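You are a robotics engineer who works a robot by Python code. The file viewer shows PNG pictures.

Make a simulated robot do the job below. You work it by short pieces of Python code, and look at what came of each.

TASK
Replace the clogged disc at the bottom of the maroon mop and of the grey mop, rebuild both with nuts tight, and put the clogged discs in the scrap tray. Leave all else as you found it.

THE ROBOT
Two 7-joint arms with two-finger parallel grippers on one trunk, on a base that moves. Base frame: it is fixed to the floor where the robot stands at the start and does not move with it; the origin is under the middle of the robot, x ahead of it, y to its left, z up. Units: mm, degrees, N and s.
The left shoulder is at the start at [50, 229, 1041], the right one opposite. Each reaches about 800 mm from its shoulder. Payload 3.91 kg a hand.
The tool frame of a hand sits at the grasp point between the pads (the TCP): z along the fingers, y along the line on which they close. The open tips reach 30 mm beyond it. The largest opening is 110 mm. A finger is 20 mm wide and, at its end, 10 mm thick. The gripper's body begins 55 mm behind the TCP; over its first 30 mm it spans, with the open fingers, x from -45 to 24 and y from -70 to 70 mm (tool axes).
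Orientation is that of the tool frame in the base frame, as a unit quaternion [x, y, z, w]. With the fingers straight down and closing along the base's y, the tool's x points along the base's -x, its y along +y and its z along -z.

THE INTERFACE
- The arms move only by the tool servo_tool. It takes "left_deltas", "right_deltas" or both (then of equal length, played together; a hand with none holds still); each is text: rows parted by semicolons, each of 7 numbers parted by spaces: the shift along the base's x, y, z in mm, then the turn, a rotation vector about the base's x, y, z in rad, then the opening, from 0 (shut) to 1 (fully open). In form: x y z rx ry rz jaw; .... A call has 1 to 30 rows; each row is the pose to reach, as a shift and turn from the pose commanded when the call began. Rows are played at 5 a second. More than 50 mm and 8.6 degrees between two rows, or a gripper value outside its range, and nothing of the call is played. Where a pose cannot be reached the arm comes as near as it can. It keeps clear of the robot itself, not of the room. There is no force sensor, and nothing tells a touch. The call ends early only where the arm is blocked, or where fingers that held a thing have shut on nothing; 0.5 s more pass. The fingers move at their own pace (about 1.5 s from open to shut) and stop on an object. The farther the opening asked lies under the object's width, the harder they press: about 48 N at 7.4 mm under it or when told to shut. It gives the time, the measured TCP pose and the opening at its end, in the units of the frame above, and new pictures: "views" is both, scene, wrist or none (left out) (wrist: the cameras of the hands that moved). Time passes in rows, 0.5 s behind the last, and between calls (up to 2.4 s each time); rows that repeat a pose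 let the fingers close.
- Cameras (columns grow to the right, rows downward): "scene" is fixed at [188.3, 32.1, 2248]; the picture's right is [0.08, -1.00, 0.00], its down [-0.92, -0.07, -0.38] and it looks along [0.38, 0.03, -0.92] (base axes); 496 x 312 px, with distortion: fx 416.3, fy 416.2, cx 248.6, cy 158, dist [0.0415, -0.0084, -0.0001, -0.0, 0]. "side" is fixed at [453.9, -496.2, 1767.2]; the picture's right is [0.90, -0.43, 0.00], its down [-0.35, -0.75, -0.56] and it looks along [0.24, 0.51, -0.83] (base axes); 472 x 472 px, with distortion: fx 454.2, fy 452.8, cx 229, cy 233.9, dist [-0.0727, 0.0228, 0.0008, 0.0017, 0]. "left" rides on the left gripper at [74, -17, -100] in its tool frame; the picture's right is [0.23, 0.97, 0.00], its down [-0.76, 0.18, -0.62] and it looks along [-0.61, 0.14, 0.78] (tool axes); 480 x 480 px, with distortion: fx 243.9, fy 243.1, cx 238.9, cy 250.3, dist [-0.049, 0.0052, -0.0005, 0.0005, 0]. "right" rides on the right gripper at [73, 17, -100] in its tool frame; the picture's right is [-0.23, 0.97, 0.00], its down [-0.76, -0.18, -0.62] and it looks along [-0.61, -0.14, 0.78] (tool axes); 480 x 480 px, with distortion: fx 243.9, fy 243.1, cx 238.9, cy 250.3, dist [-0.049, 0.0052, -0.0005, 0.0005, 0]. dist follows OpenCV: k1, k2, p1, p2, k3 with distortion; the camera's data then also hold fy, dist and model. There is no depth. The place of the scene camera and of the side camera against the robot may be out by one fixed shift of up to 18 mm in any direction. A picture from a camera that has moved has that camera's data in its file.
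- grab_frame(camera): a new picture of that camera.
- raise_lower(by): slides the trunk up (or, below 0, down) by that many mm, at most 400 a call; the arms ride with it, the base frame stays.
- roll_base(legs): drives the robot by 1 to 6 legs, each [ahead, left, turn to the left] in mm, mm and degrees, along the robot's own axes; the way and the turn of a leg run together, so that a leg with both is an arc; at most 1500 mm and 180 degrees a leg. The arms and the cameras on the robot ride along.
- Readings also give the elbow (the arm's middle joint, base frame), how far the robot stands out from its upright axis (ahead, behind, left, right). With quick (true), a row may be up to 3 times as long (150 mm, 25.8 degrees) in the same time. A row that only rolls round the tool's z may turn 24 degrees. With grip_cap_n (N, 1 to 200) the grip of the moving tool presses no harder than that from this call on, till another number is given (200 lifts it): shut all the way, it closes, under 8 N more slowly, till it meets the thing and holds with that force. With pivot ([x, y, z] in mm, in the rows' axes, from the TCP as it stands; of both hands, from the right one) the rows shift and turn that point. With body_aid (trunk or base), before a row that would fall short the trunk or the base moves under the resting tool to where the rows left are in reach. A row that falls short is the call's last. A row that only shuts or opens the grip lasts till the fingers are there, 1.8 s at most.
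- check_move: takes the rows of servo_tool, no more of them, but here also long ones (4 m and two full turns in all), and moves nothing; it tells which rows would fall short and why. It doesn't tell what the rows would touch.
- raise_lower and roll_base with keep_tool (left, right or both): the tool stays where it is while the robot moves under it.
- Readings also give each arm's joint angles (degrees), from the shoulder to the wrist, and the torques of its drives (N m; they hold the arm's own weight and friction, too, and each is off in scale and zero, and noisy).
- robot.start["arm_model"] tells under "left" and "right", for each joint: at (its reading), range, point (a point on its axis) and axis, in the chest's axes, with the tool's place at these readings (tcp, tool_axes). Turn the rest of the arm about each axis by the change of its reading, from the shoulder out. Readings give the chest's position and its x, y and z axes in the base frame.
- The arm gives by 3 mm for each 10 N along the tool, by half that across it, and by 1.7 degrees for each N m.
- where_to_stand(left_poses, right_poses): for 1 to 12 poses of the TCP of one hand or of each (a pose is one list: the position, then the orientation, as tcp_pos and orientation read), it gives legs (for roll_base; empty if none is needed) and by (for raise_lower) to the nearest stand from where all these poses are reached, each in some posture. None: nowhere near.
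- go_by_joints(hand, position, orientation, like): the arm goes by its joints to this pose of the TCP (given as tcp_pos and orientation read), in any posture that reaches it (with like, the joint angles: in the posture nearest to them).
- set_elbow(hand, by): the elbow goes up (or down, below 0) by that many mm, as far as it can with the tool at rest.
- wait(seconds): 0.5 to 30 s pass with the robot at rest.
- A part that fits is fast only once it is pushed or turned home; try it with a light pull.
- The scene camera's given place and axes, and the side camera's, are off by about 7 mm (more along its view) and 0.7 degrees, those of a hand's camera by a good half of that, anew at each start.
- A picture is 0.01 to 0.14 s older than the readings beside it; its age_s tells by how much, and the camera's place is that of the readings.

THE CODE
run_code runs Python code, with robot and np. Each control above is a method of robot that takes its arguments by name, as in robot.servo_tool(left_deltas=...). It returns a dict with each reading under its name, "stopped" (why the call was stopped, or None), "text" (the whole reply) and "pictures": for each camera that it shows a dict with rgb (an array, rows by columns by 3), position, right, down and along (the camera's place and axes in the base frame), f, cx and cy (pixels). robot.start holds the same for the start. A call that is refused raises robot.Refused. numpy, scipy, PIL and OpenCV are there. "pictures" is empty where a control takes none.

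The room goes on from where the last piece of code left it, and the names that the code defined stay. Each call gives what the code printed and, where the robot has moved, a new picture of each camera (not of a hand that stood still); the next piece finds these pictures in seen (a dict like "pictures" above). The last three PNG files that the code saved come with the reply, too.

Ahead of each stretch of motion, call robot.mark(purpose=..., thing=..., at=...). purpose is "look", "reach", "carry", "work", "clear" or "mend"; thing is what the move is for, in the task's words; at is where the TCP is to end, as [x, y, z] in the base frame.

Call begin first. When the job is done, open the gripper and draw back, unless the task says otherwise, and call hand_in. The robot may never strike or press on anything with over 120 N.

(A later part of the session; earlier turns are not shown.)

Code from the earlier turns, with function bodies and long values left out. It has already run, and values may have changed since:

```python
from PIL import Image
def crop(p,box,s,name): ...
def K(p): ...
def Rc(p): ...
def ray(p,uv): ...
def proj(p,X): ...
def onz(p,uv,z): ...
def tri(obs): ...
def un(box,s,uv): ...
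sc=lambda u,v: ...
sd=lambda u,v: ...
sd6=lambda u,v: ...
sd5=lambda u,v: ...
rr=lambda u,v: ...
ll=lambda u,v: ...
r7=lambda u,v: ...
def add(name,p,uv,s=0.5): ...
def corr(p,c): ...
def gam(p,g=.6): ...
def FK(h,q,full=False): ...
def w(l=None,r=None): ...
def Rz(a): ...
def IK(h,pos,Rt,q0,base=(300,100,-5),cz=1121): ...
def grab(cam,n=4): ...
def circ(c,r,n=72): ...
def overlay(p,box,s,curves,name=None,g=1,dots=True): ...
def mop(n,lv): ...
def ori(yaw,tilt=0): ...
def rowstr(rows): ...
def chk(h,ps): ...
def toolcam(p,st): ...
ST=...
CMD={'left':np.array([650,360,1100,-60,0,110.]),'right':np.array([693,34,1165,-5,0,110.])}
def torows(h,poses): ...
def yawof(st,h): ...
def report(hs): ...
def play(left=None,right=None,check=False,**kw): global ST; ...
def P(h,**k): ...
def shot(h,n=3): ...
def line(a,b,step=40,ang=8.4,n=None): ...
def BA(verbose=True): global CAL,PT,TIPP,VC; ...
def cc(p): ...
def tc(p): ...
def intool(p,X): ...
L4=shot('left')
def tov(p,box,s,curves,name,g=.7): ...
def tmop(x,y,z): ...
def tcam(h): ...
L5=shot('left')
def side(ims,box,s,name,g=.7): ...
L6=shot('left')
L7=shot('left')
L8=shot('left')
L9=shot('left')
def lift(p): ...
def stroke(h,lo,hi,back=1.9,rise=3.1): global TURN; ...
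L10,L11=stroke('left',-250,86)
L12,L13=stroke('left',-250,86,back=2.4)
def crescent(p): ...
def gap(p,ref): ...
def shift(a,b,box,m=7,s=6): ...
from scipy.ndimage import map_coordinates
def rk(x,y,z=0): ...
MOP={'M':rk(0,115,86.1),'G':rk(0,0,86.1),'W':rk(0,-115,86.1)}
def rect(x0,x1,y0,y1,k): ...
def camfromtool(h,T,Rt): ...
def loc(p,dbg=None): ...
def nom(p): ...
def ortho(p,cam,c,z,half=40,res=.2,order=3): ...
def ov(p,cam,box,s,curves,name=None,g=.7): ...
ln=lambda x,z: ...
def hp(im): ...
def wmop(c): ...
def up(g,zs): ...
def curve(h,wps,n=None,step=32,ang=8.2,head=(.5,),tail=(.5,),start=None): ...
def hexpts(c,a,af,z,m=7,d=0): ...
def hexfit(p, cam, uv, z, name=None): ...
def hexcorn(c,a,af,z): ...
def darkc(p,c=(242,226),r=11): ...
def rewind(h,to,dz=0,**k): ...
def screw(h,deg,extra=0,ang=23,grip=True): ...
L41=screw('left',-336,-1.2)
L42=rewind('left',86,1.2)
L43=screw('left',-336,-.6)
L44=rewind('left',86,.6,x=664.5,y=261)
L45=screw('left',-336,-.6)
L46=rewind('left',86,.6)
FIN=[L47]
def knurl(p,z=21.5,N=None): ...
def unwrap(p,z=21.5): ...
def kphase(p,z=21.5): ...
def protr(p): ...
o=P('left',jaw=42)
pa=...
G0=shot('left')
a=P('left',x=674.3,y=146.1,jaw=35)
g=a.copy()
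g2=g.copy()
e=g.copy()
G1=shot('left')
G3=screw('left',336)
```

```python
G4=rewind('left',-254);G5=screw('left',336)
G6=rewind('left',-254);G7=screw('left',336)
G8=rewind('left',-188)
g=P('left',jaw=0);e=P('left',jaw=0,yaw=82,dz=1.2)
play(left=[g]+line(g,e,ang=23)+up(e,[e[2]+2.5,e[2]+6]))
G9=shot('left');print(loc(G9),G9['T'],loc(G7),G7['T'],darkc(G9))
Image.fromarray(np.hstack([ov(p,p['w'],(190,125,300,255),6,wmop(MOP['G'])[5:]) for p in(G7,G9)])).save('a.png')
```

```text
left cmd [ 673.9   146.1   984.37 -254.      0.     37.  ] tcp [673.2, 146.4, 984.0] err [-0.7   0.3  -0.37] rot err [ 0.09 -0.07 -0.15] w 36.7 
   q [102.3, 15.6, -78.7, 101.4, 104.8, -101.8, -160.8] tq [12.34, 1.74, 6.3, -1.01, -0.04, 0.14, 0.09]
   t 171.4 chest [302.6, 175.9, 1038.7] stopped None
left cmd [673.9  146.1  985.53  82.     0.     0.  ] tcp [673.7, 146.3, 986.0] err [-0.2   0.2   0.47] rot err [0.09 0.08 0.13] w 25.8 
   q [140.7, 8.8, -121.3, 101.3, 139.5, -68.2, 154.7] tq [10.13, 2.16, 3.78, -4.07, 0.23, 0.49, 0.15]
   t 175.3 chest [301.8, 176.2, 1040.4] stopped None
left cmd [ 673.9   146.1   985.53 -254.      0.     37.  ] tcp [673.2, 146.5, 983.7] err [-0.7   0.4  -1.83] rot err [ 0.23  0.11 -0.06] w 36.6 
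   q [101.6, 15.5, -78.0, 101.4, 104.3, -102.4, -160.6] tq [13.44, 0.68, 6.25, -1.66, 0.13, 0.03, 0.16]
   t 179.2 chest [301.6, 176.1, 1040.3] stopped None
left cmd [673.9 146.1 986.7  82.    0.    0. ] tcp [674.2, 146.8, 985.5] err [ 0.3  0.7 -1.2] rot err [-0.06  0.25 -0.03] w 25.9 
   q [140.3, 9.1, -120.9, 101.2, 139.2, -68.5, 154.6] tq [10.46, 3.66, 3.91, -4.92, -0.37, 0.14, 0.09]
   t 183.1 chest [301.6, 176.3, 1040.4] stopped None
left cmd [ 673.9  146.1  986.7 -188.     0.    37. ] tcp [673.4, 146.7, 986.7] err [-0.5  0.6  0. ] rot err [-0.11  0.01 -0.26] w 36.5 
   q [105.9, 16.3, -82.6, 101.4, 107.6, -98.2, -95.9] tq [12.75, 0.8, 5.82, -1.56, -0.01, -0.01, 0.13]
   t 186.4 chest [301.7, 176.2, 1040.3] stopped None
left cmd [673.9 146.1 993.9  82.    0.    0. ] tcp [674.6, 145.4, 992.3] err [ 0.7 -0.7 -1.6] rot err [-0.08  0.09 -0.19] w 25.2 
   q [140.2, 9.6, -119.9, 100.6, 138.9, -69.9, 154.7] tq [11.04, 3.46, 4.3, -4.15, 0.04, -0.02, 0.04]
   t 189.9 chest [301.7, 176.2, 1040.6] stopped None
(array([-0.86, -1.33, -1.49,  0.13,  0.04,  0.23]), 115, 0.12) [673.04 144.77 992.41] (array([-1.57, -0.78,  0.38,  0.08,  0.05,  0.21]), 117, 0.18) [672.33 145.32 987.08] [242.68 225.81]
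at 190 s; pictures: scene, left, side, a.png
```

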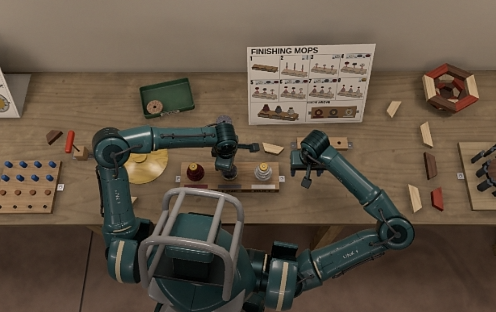

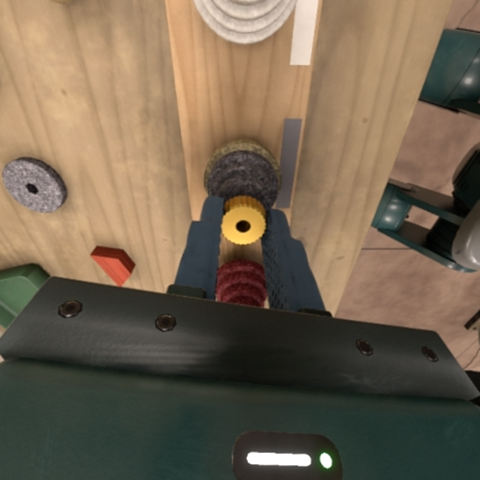

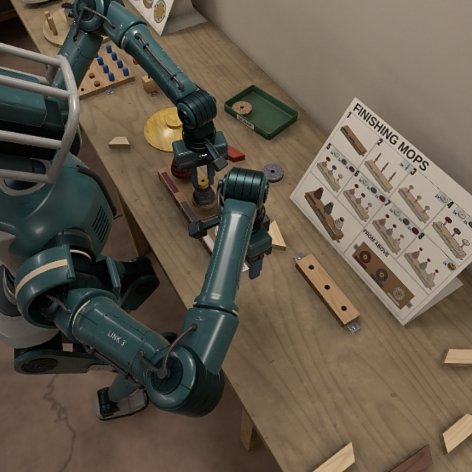

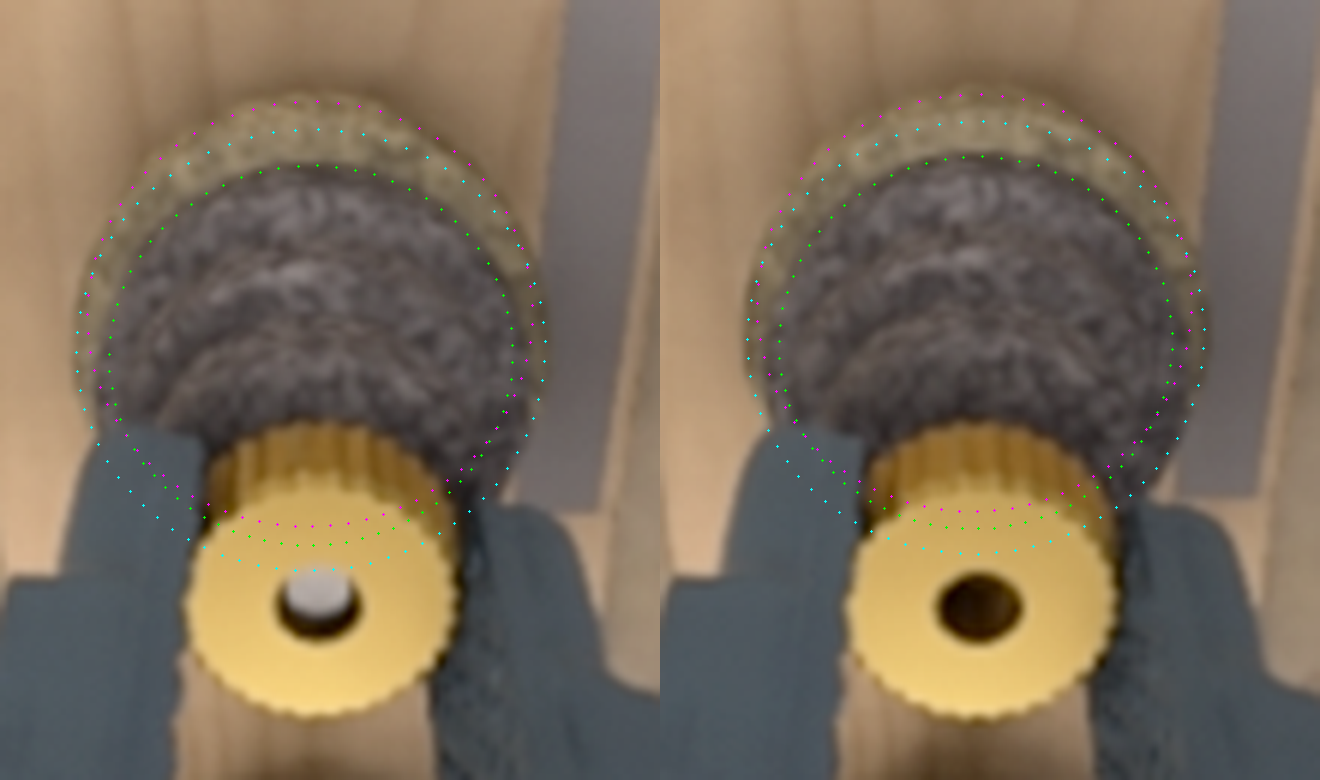

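```python
robot.mark(purpose='carry',thing='nut of the grey mop',at=[790,225,872.4])
pa=curve('left',[[674,146.2,1010,82,0,0],[720,175,1016,82,0,0],[778,218,965,82,0,0],[790,225,900,82,0,0],[790,225,872.4,82,0,0]],step=32,tail=(.6,.3,.1))
o=pa[-1].copy();o[5]=40
play(left=pa+[o]);G10=shot('left');print(darkc(G10))
lp=curve('left',[[790,225,905,82,0,44],[795,255,975,82,0,66],[795,290,1015,82,0,76]],step=30)
rp=curve('right',[[666,50,1028,5,0,68],[674,138,1015,5,0,68],[674,145.8,985,5,0,68],[674,145.8,944.3,5,0,68]],step=34,tail=(.7,.4,.15))
robot.mark(purpose='reach',thing='upper three discs of the grey mop',at=[674,145.8,944.3])
play(left=lp,right=rp,check=True);play(left=lp,right=rp)
H0=shot('right');print(loc(H0),H0['T'])
ov(H0,H0['w'],(170,140,330,300),6,wmop(MOP['G']),'a.png');
```

```text
left cmd [790.  225.  872.4  82.    0.   40. ] tcp [789.3, 224.6, 871.9] err [-0.7 -0.4 -0.5] rot err [ 0.    0.   -0.19] w 40.4 
   q [120.9, 17.4, -129.3, 91.4, 122.3, -64.2, 142.5] tq [13.95, 0.96, 5.0, -2.87, 0.1, 0.03, 0.07]
   t 192.6 chest [301.2, 175.8, 1040.0] stopped None
[243.02 225.83]
12 every row is in reach
left cmd [ 795.  290. 1015.   82.    0.   76.] tcp [792.3, 290.6, 1013.9] err [-2.7  0.6 -1.1] rot err [-0.17 -0.15  0.05] w 76.8 
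   q [133.6, 28.5, -123.7, 88.6, 127.8, -83.1, 133.2] tq [12.78, -0.83, 5.08, -3.39, 0.06, 0.05, 0.11]
right cmd [674.  145.8 944.3   5.    0.   68. ] tcp [676.1, 148.2, 942.8] err [ 2.1  2.4 -1.5] rot err [-0.23 -0.01  0.04] w 69.2 
   q [118.7, 14.6, -103.8, 103.2, -63.8, 78.9, -107.2] tq [14.01, 1.05, 5.88, -2.49, 0.01, 0.01, 0.07]
   t 195.6 chest [302.1, 175.9, 1039.1] stopped None
(array([-0.01, -0.29, -0.93,  0.11, -0.32, -0.11]), 228, 0.1) [673.99 145.51 943.37]
at 196 s; pictures: scene, right, left, side, a.png
```

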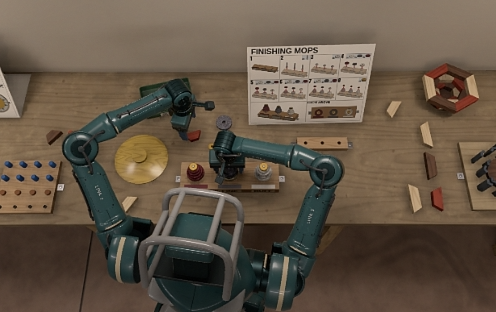

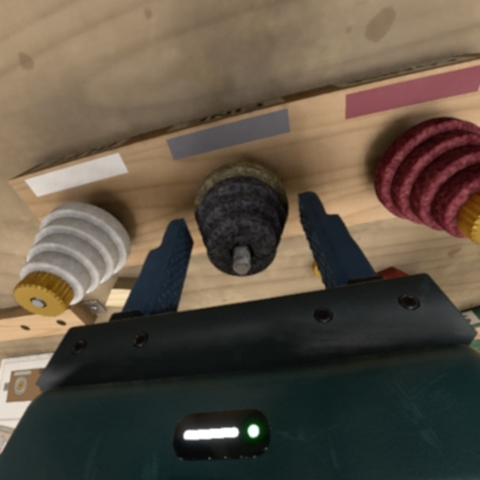

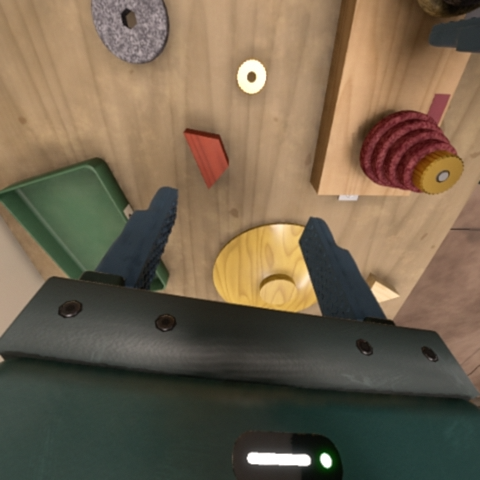

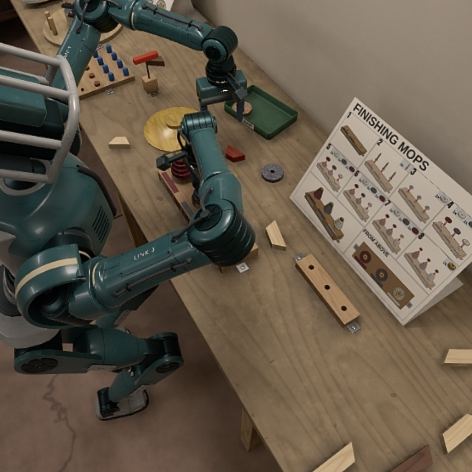

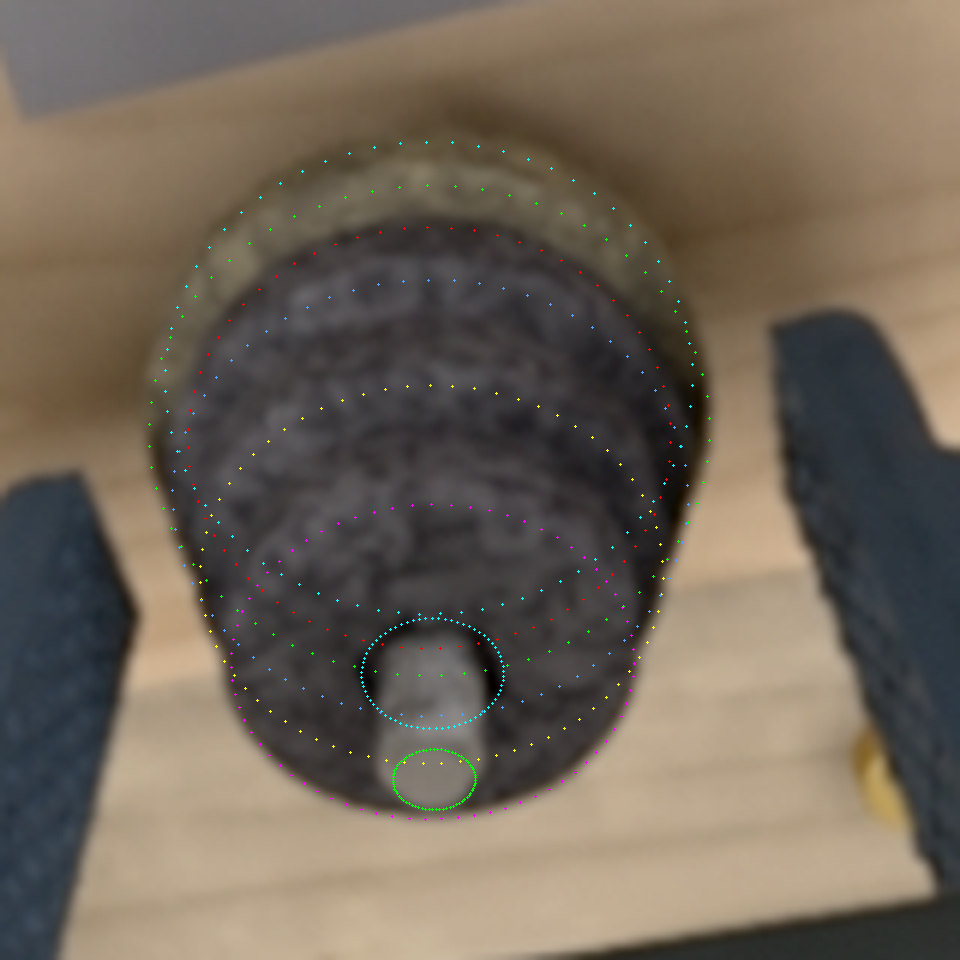

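```python
robot.mark(purpose='work',thing='upper three discs of the grey mop',at=[672.8,145.6,1004])
a=P('right',x=672.8,y=145.6,z=945.5,jaw=62); g=a.copy(); g[5]=0
play(right=[a,g]+up(g,[948.5,953,959,966]),grip_cap_n=30)
H1=shot('right');print(loc(H1),H1['T'])
h,im=hexfit(H1,tcam('right'),(242,252),-3.5);h,im=hexfit(H1,H1['w'],(242,252),H1['T'][2]+3.5)
ov(H1,H1['w'],(170,130,330,290),6,wmop(MOP['G'])[-2:],'a.png');
```

```text
right cmd [672.8 145.6 966.    5.    0.    0. ] tcp [673.5, 145.0, 965.6] err [ 0.7 -0.6 -0.4] rot err [-0.11 -0.   -0.07] w 50.1 
   q [120.5, 15.3, -101.7, 102.6, -61.8, 81.5, -107.7] tq [12.84, 1.4, 5.59, -2.31, 0.11, 0.12, 0.04]
   t 197.9 chest [302.3, 176.0, 1039.1] stopped None
(array([-1.95, -1.52,  0.32,  0.11, -0.72, -0.11]), 256, 0.1) [670.85 144.08 966.32]
hex [0.65 0.1 ] z -3.5 corner angle -4.0 af 11.17 score -0.49
hex [670.14 144.12] z 969.8208166240306 corner angle 8.7 af 11.19 score -0.49
at 198 s; pictures: scene, right, side, a.png
```

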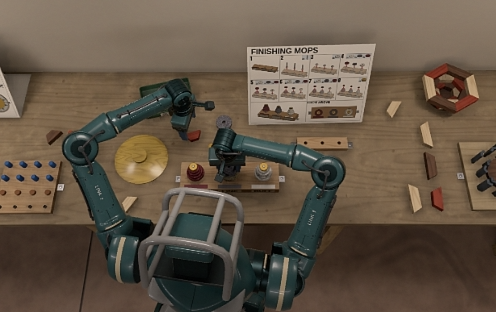

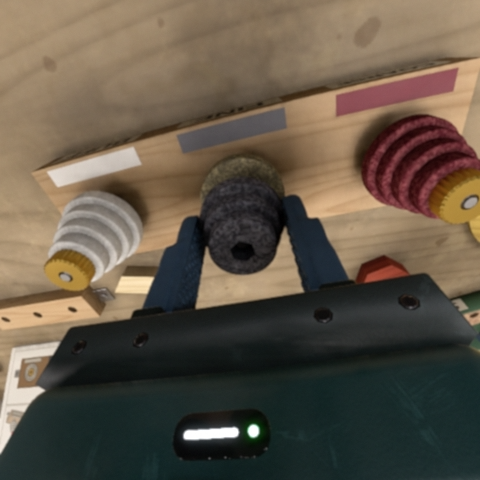

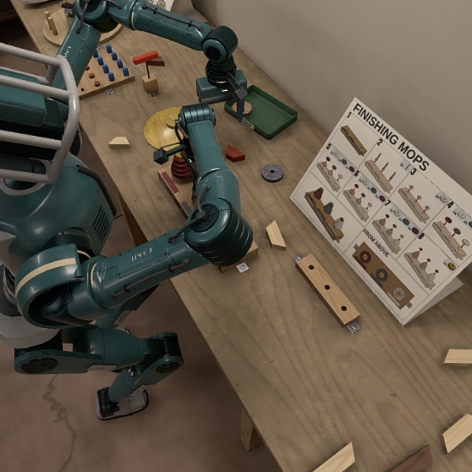

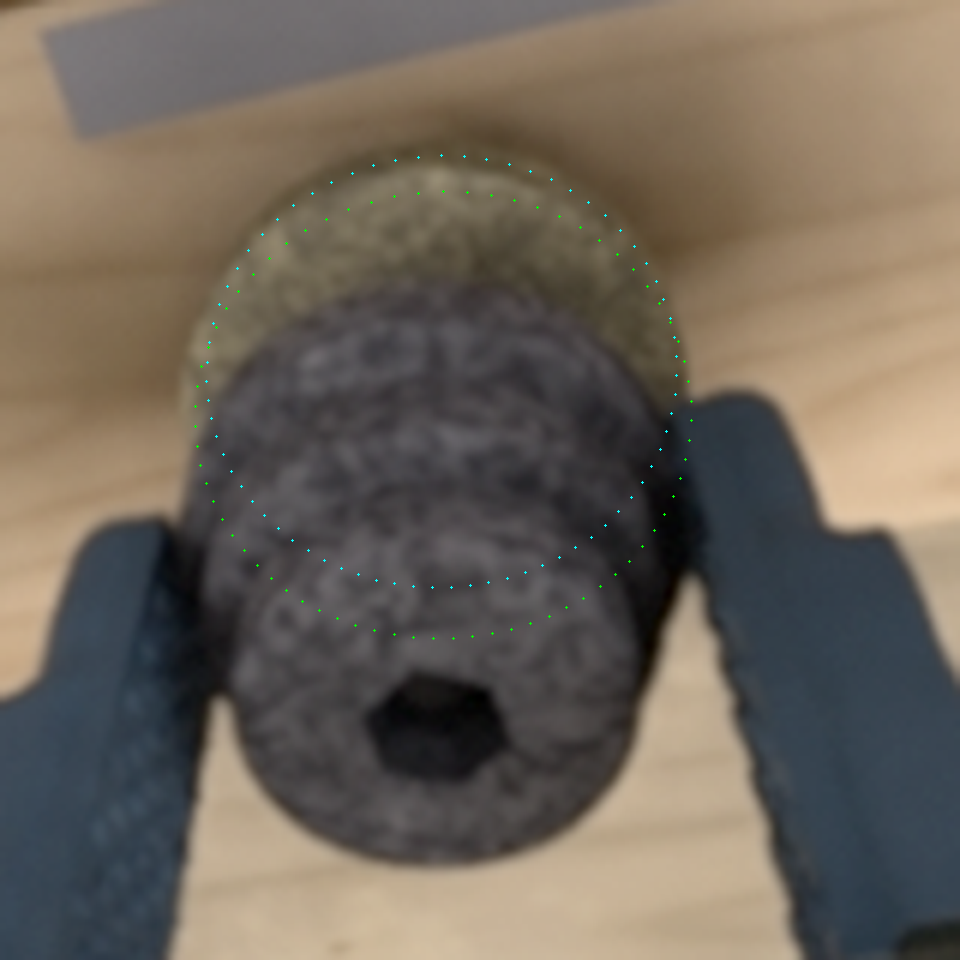

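```python
rp=curve('right',[[673.4,146,985,5,0,0],[673.4,146,1003,5,0,0],[671,110,1022,5,0,0],[664,-70,1022,5,0,0]],step=28,head=(.25,.35,.4,.45,.6,.8),tail=(.8,.5,.25))
lp=curve('left',[[700,175,1015,82,0,76],[673.7,146,985,82,0,76],[673.7,146,932.5,82,0,76]],step=32,head=(.3,.6),tail=(.7,.35,.12))
lp=[CMD['left'].copy()]*7+lp
print(len(lp),len(rp));play(left=lp,right=rp,check=True)
print([round(float(l[1]-r[1])) for l,r in zip(lp,rp+[rp[-1]]*9)])
robot.mark(purpose='reach',thing='clogged disc of the grey mop',at=[673.7,146,932.5])
play(left=lp,right=rp)
G11=shot('left');H2=shot('right');print(loc(G11),G11['T'])
print(shift(H1,H2,(222,182,265,194)),shift(H1,H2,(222,200,265,212)),shift(H1,H2,(222,222,265,240)))
ov(G11,G11['w'],(175,155,315,300),6,[wmop(MOP['G'])[i] for i in(0,6,7)],'a.png')
Image.fromarray(gam({'rgb':ortho(G11,G11['w'],MOP['G'],945,10,.03)})).save('b.png')
```

```text
18 14
18 every row is in reach
[144, 144, 144, 145, 158, 179, 206, 227, 240, 243, 246, 244, 234, 221, 216, 216, 216, 216]
left cmd [673.7 146.  932.5  82.    0.   76. ] tcp [675.1, 145.8, 933.6] err [ 1.4 -0.2  1.1] rot err [-0.17 -0.15  0.05] w 76.8 
   q [132.4, 9.4, -120.1, 104.6, 129.6, -64.1, 161.0] tq [11.3, 2.72, 4.46, -3.1, 0.01, 0.07, 0.12]
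right cmd [ 664.  -70. 1022.    5.    0.    0.] tcp [664.7, -70.1, 1023.2] err [ 0.7 -0.1  1.2] rot err [-0.12  0.11 -0.07] w 50.1 
   q [127.6, 51.7, -102.6, 111.9, -62.4, 97.7, -130.4] tq [11.27, -2.96, 5.17, -1.81, -0.01, -0.06, 0.05]
   t 201.8 chest [302.1, 175.9, 1038.7] stopped None
(array([ 0.86, -1.86,  2.25, -0.16,  0.07,  0.18]), 109, 0.18) [674.56 144.14 934.75]
[0. 0.] [0. 0.] [0. 0.]
at 202 s; pictures: scene, right, left, side, a.png, b.png
```

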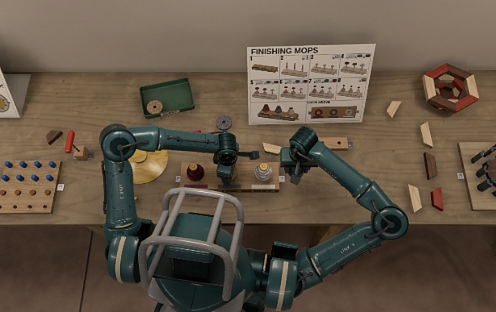

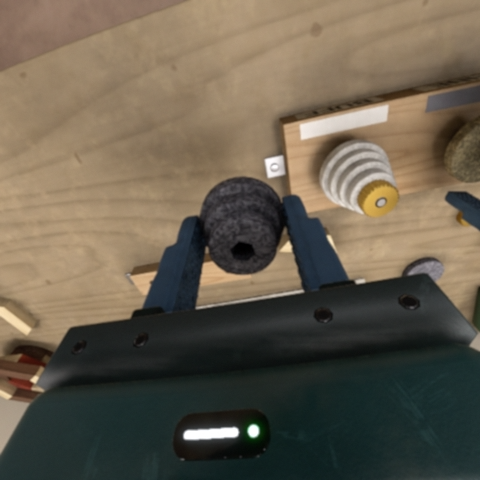

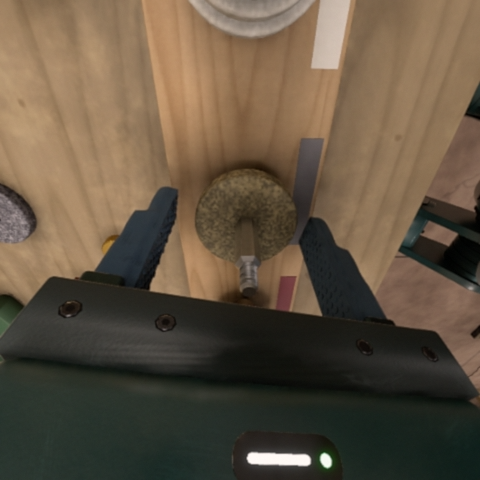

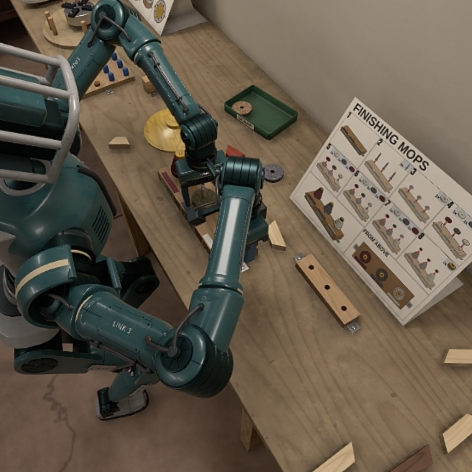

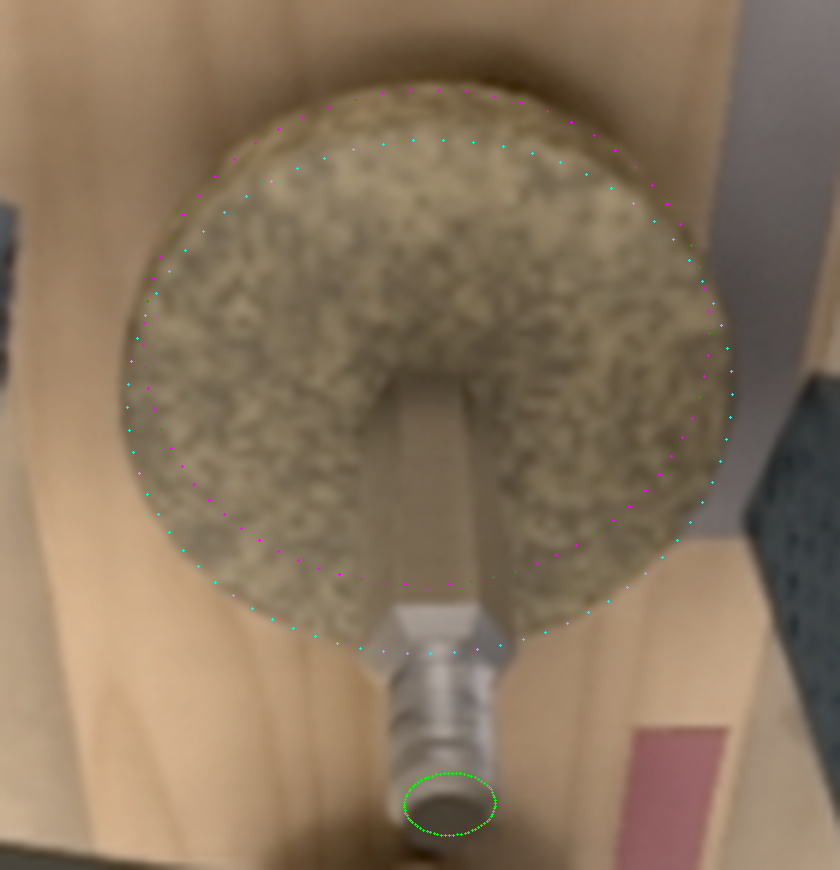

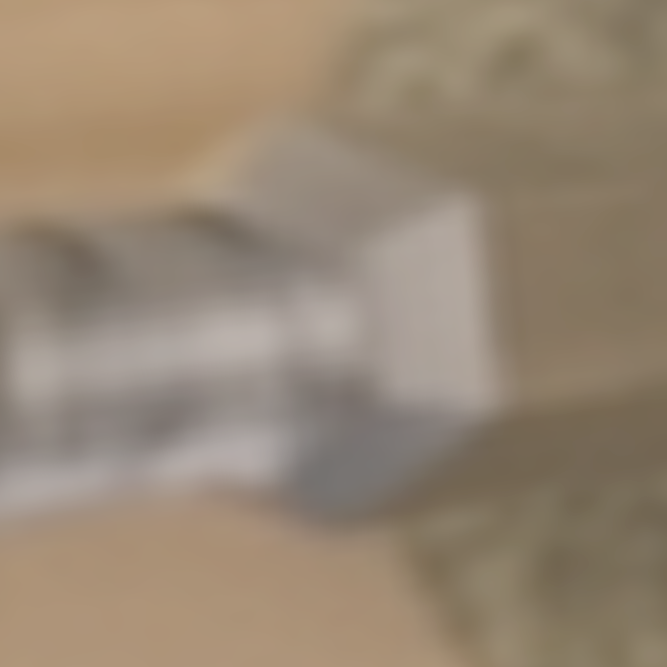

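```python
robot.mark(purpose='work',thing='clogged disc of the grey mop',at=[673,146.4,1003])
a=P('left',x=672.3,y=146.5,z=931.7,jaw=70); g=a.copy(); g[5]=0
u=up(g,[936,944,956,970,984,996,1004])
for i,k in enumerate(u): k[0]+=min(.9,.3*(i+1))
play(left=[a,g]+u)
G12=shot('left');print(loc(G12),G12['T'])
ov(G12,G12['w'],(185,130,305,270),5,[circ([*MOP['G'][:2],900.6],17.5)],'a.png');crop(gam(shot('right')),(380,80,480,240),5,'b.png')
lp=curve('left',[[705,172,1016,76,0,0],[870,310,985,42,0,0],[962,369,915,20,0,0],[962,369,876,20,0,0]],step=38,tail=(.7,.4,.15))
play(left=lp,check=True)
```

```text
left cmd [ 673.2  146.5 1004.    82.     0.     0. ] tcp [673.3, 145.5, 1003.3] err [ 0.1 -1.  -0.7] rot err [-0.09 -0.08 -0.11] w 58.2 
   q [137.7, 11.6, -115.1, 100.0, 135.6, -74.0, 157.6] tq [10.34, 3.38, 4.44, -4.13, 0.09, 0.03, 0.08]
   t 204.2 chest [302.2, 175.9, 1038.7] stopped None
(array([-1.81, -1.25,  0.16, -0.27, -0.02,  0.05]), 167, 0.11) [ 671.39  145.25 1004.16]
14 every row is in reach
at 204 s; pictures: scene, left, side, a.png, b.png
```

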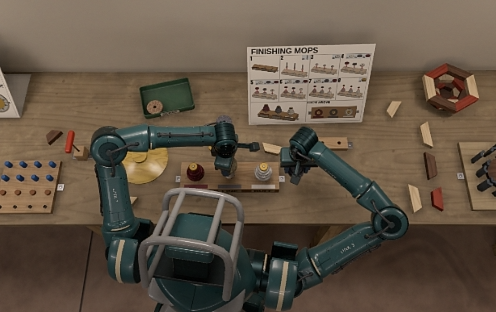

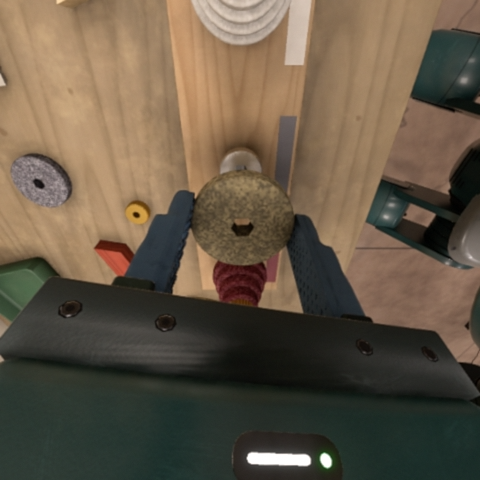

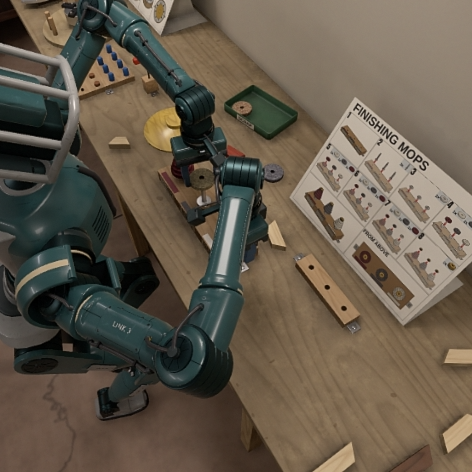

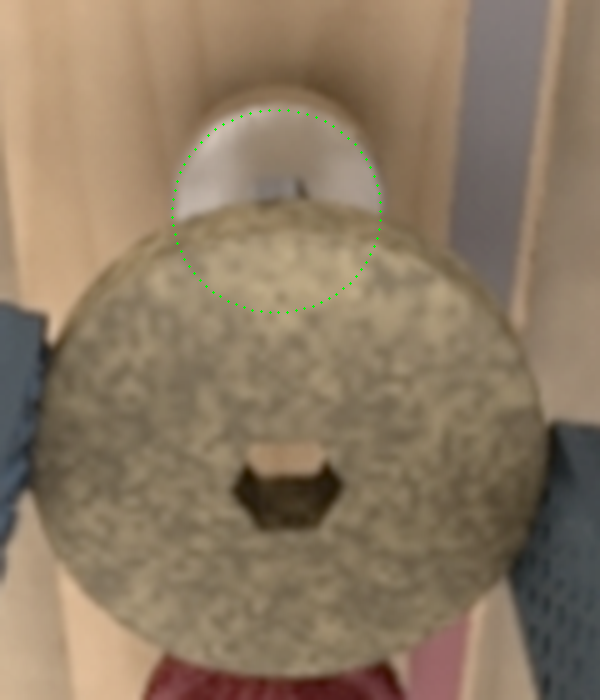

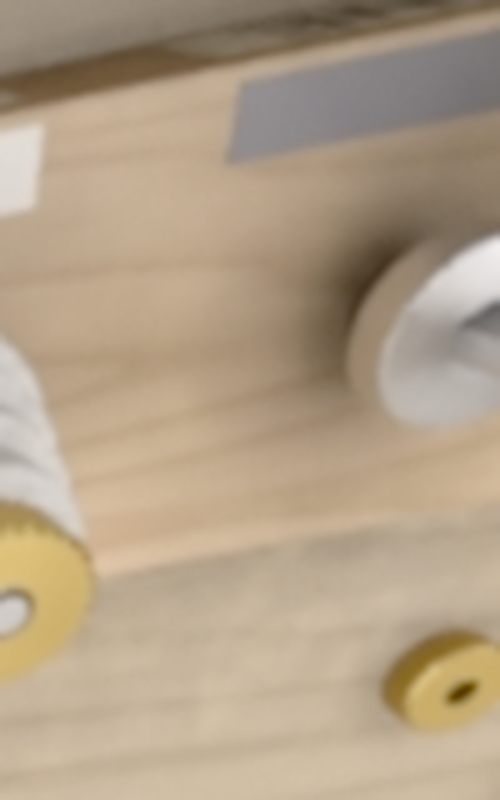

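```python
robot.mark(purpose='carry',thing='clogged disc of the grey mop to the scrap tray',at=[962,369,874.5])
lp=curve('left',[[705,172,1016,76,0,0],[870,310,985,42,0,0],[962,369,915,20,0,0],[962,369,875,20,0,0]],step=38,tail=(.7,.4,.15))
o=lp[-1].copy();o[5]=68
play(left=lp+[o]);G13=shot('left')
robot.mark(purpose='reach',thing='new grey disc',at=[889.3,191.7,873.5])
play(left=curve('left',[[962,369,912,21,0,68],[935,300,945,33,0,74],[892,198,928,49,0,78],[889.3,191.7,900,50,0,78],[889.3,191.7,873.5,50,0,78]],step=32,tail=(.6,.3,.12)))
G14=shot('left');h,im=hexfit(G14,tcam('left'),(243,225),20.6)
Image.fromarray(G13['rgb']).save('a.png')
ov(G14,tcam('left'),(165,155,325,285),5,[circ([0,0,20.6],29.5),circ([0,0,32.6],29.5),hexpts(h[:2],h[2],11.3,20.6)],'b.png');
```

```text
left cmd [962. 369. 875.  20.   0.  68.] tcp [962.2, 368.4, 874.0] err [ 0.2 -0.6 -1. ] rot err [ 0.27 -0.19  0.17] w 67.9 
   q [99.5, 17.8, -114.5, 35.8, 112.6, -85.0, 40.0] tq [17.8, -0.28, 3.64, -2.32, 0.08, 0.02, 0.12]
   t 207.5 chest [302.2, 175.9, 1039.2] stopped None
left cmd [889.3 191.7 873.5  50.    0.   78. ] tcp [887.9, 192.5, 873.2] err [-1.4  0.8 -0.3] rot err [-0.06 -0.15  0.05] w 78.7 
   q [106.1, 6.9, -119.3, 56.0, 119.0, -77.6, 96.5] tq [16.59, 1.53, 4.42, -2.47, 0.06, 0.1, 0.08]
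   t 210.2 chest [302.2, 176.0, 1038.7] stopped None
hex [-1.78 -2.06] z 20.6 corner angle 13.9 af 10.86 score -0.73
at 210 s; pictures: scene, left, side, a.png, b.png
```

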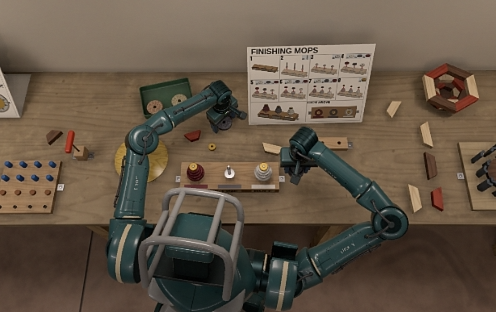

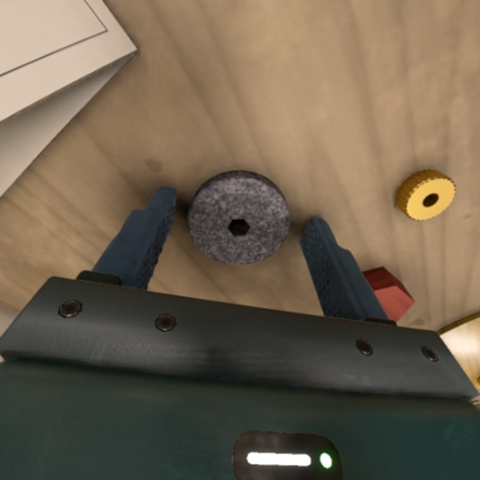

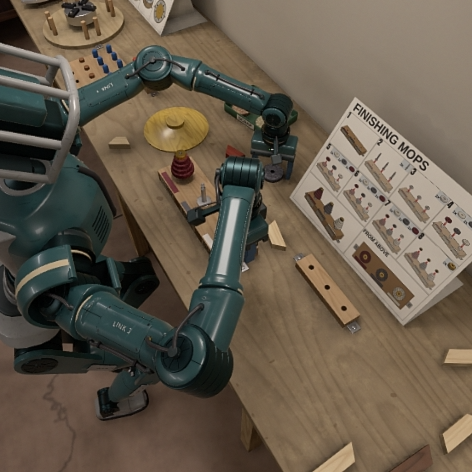

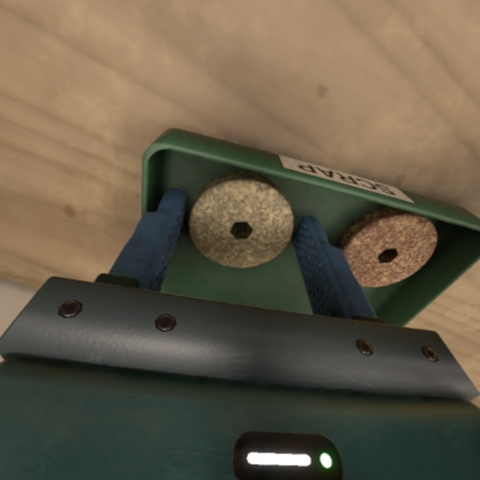

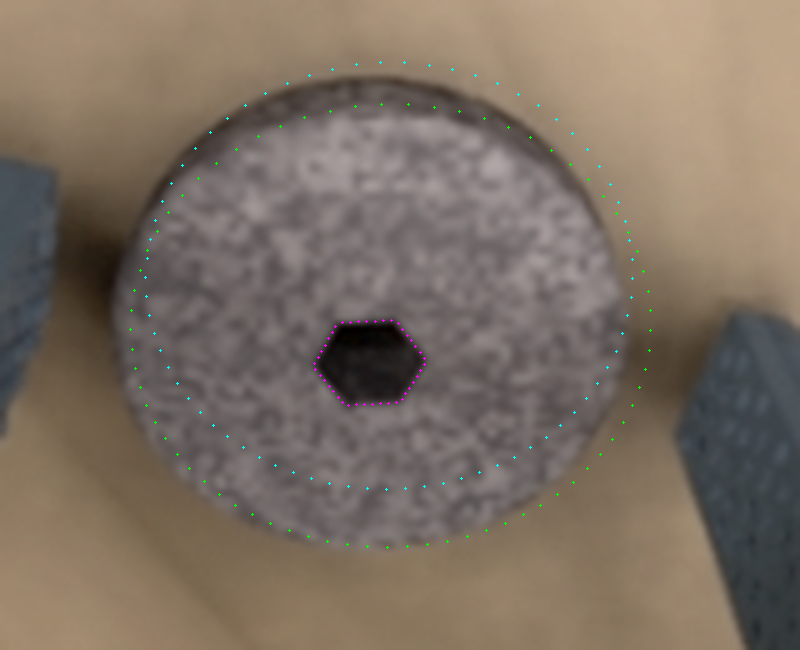

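```python
d=ori(50).apply([h[0],h[1],0]);print(d)
robot.mark(purpose='carry',thing='new disc of the grey mop',at=[673.5,146,933])
a=P('left',dx=d[0]*.8,dy=d[1]*.8,jaw=70);g=a.copy();g[5]=0
pa=curve('left',[[889,191,905,52,0,0],[820,178,985,66,0,0],[715,154,1016,79,0,0],[673.7,146.4,1009,81.4,0,0],[673.7,146.4,999,81.4,0,0]],start=g,step=36,head=(.4,),tail=(.6,.3,.12))
play(left=[a,g]+pa)
G15=shot('left');print(loc(G15),G15['T'])
crop(gam(G15),(222,205,262,245),16,'a.png')
ov(G15,G15['w'],(185,130,305,270),6,[circ([*MOP['G'][:2],900.6],17.5)],'b.png');print(shift(G14,G15,(215,180,265,215)),shift(G14,G15,(215,238,265,255)))
```

```text
[2.72 0.04 0.  ]
left cmd [673.7 146.4 999.   81.4   0.    0. ] tcp [674.7, 145.5, 998.7] err [ 1.  -0.9 -0.3] rot err [ 0.15 -0.17  0.  ] w 57.9 
   q [135.4, 12.0, -113.4, 99.9, 133.1, -75.0, 158.6] tq [10.96, 3.35, 4.54, -4.01, 0.06, -0.02, 0.05]
   t 213.9 chest [301.0, 175.7, 1039.4] stopped None
(array([ 0.04, -1.7 ,  0.58, -0.05, -0.02,  0.14]), 160, 0.11) [673.74 144.7  999.58]
[ 4.   -1.17] [ 3.67 -0.67]
at 214 s; pictures: scene, left, side, a.png, b.png
```

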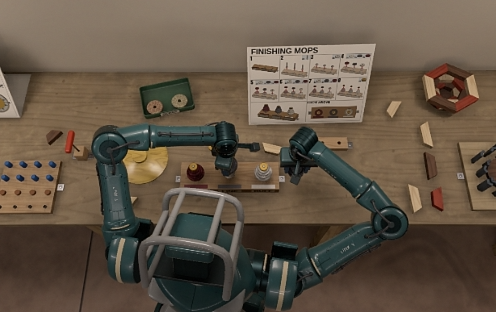

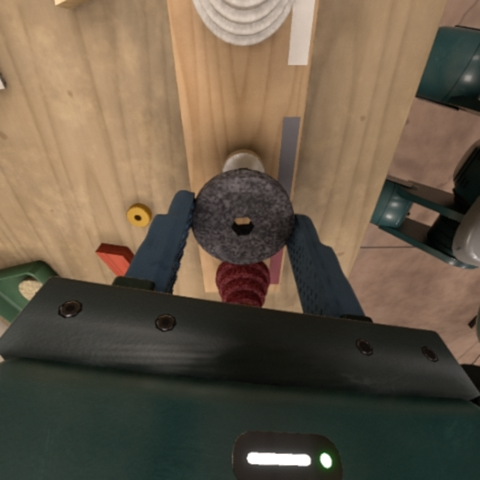

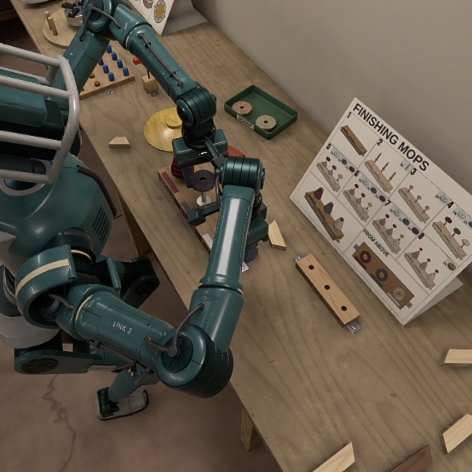

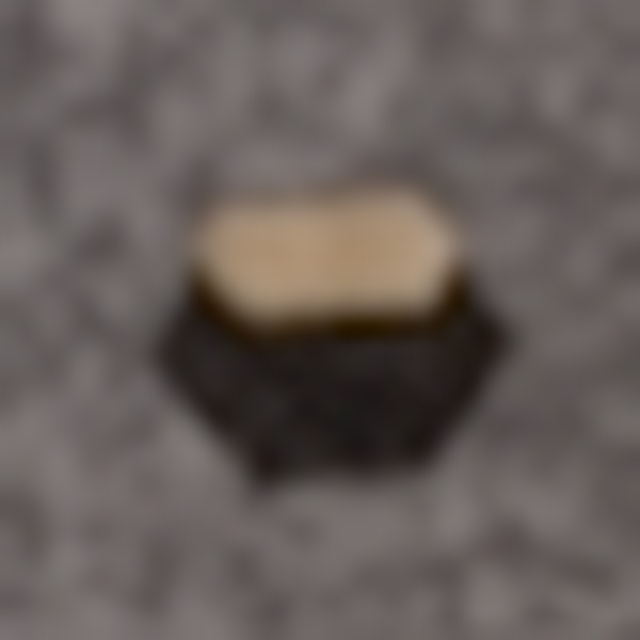

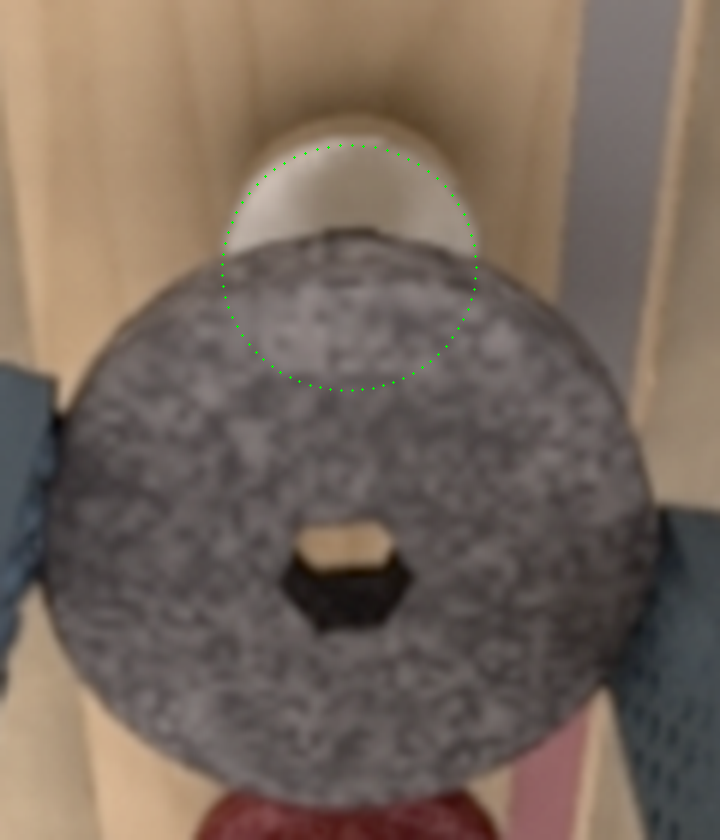

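```python
b=lambda u,v:un((222,205),16,(u,v))
zt=G15['T'][2]-21
A=onz(G15['w'],b(145,360),zt);B=onz(G15['w'],b(522,338),zt);hp15=b(334,346);c=onz(G15['w'],hp15,zt);print(c,np.degrees(np.arctan2(*(A-B)[[1,0]])),onz(tcam('left'),hp15,21))
tipG=np.array([672.5,145.8]);d=np.clip((tipG-c[:2])*.8,-1.5,1.5);print(d)
robot.mark(purpose='work',thing='new disc of the grey mop',at=[672.6,146.4,933])
a=P('left',dx=d[0],dy=d[1],z=997)
play(left=[a]+up(a,[994,990,985.5]))
G16=shot('left');print(loc(G16),G16['T'],onz(G16['w'],hp15,G16['T'][2]-21),shift(G15,G16,(215,180,265,215)))
ov(G16,G16['w'],(222,205,262,245),12,[circ(MOP['G'],3.2)],'a.png');
```

```text
[673.82 145.47 978.58] 8.287892505997258 [-0.79  0.04 21.  ]
[-1.06  0.26]
left cmd [672.64 146.66 985.5   81.4    0.     0.  ] tcp [672.2, 146.3, 985.8] err [-0.44 -0.36  0.3 ] rot err [ 0.15 -0.17 -0.16] w 57.9 
   q [134.6, 12.1, -114.1, 101.6, 131.9, -73.2, 159.6] tq [11.46, 3.05, 4.81, -3.83, 0.12, 0.0, 0.08]
   t 215.1 chest [300.9, 175.7, 1039.4] stopped None
(array([-0.81, -0.73,  0.98, -0.03,  0.01,  0.11]), 166, 0.11) [671.83 145.93 986.48] [671.91 146.71 965.48] [0. 0.]
at 215 s; pictures: scene, left, side, a.png
```

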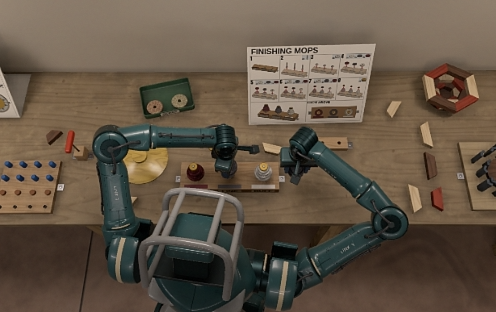

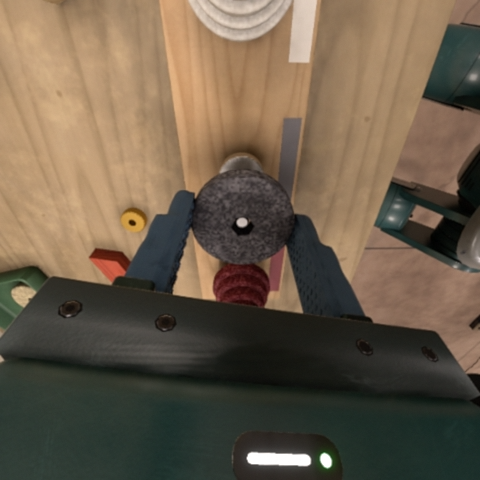

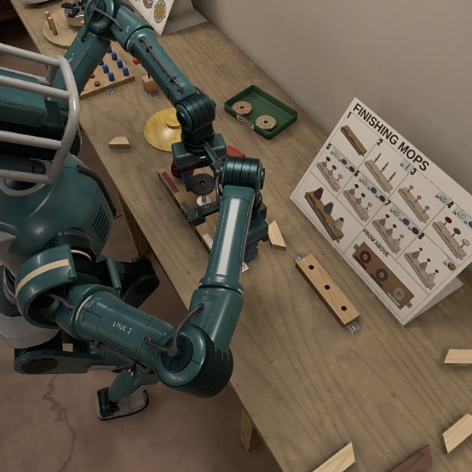

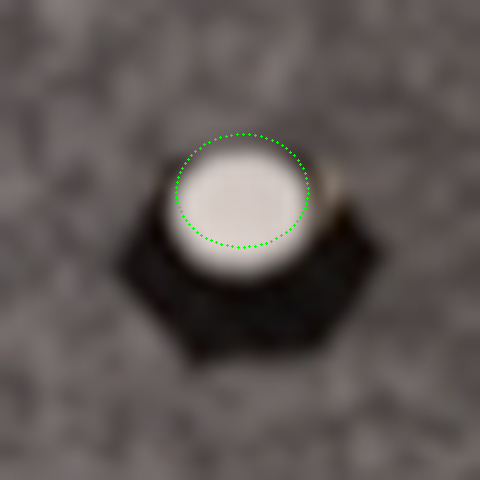

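```python
play(left=[P('left',x=673,y=146.3,z=z,yaw=y) for z,y in[(981,82),(977.5,83),(975,81),(972.5,79.8)]])
G17=shot('left');e=loc(G17);sl=shift(G15,G17,(215,180,265,212));print(e,G17['T'],sl)
if e[0][2]<1.8 and abs(sl[1])<.6 and ST['left_joint torques'][0]>9.8:
    play(left=[P('left',z=z,yaw=80.5) for z in(967,959,949,941,936,933.5,932.7)])
    G18=shot('left');print(loc(G18),G18['T'],shift(G15,G18,(215,180,265,212)))
    ov(G18,G18['w'],(175,155,315,305),6,[wmop(MOP['G'])[i] for i in(0,6,7)],'a.png')
```

```text
left cmd [673.  146.3 972.5  79.8   0.    0. ] tcp [672.9, 146.9, 971.5] err [-0.1  0.6 -1. ] rot err [ 0.06 -0.25 -0.03] w 57.9 
   q [133.2, 12.0, -114.7, 102.7, 130.2, -71.6, 158.9] tq [10.85, 3.12, 5.14, -3.26, -0.05, 0.14, 0.06]
   t 216.3 chest [301.0, 175.7, 1039.4] stopped None
(array([-0.3 , -0.34, -0.08, -0.01,  0.06,  0.34]), 157, 0.12) [672.7  145.96 972.42] [0. 0.]
left cmd [673.  146.3 932.7  80.5   0.    0. ] tcp [671.9, 144.8, 932.0] err [-1.1 -1.5 -0.7] rot err [ 0.06 -0.25 -0.32] w 57.9 
   q [130.9, 10.3, -118.1, 105.3, 127.2, -65.6, 161.4] tq [10.31, 1.93, 4.1, -3.02, 0.22, -0.11, 0.05]
   t 217.9 chest [300.9, 175.7, 1039.8] stopped None
(array([-1.91, -1.27,  0.8 , -0.13, -0.03, -0.13]), 96, 0.19) [671.09 145.03 933.5 ] [0. 0.]
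at 218 s; pictures: scene, left, side, a.png
```

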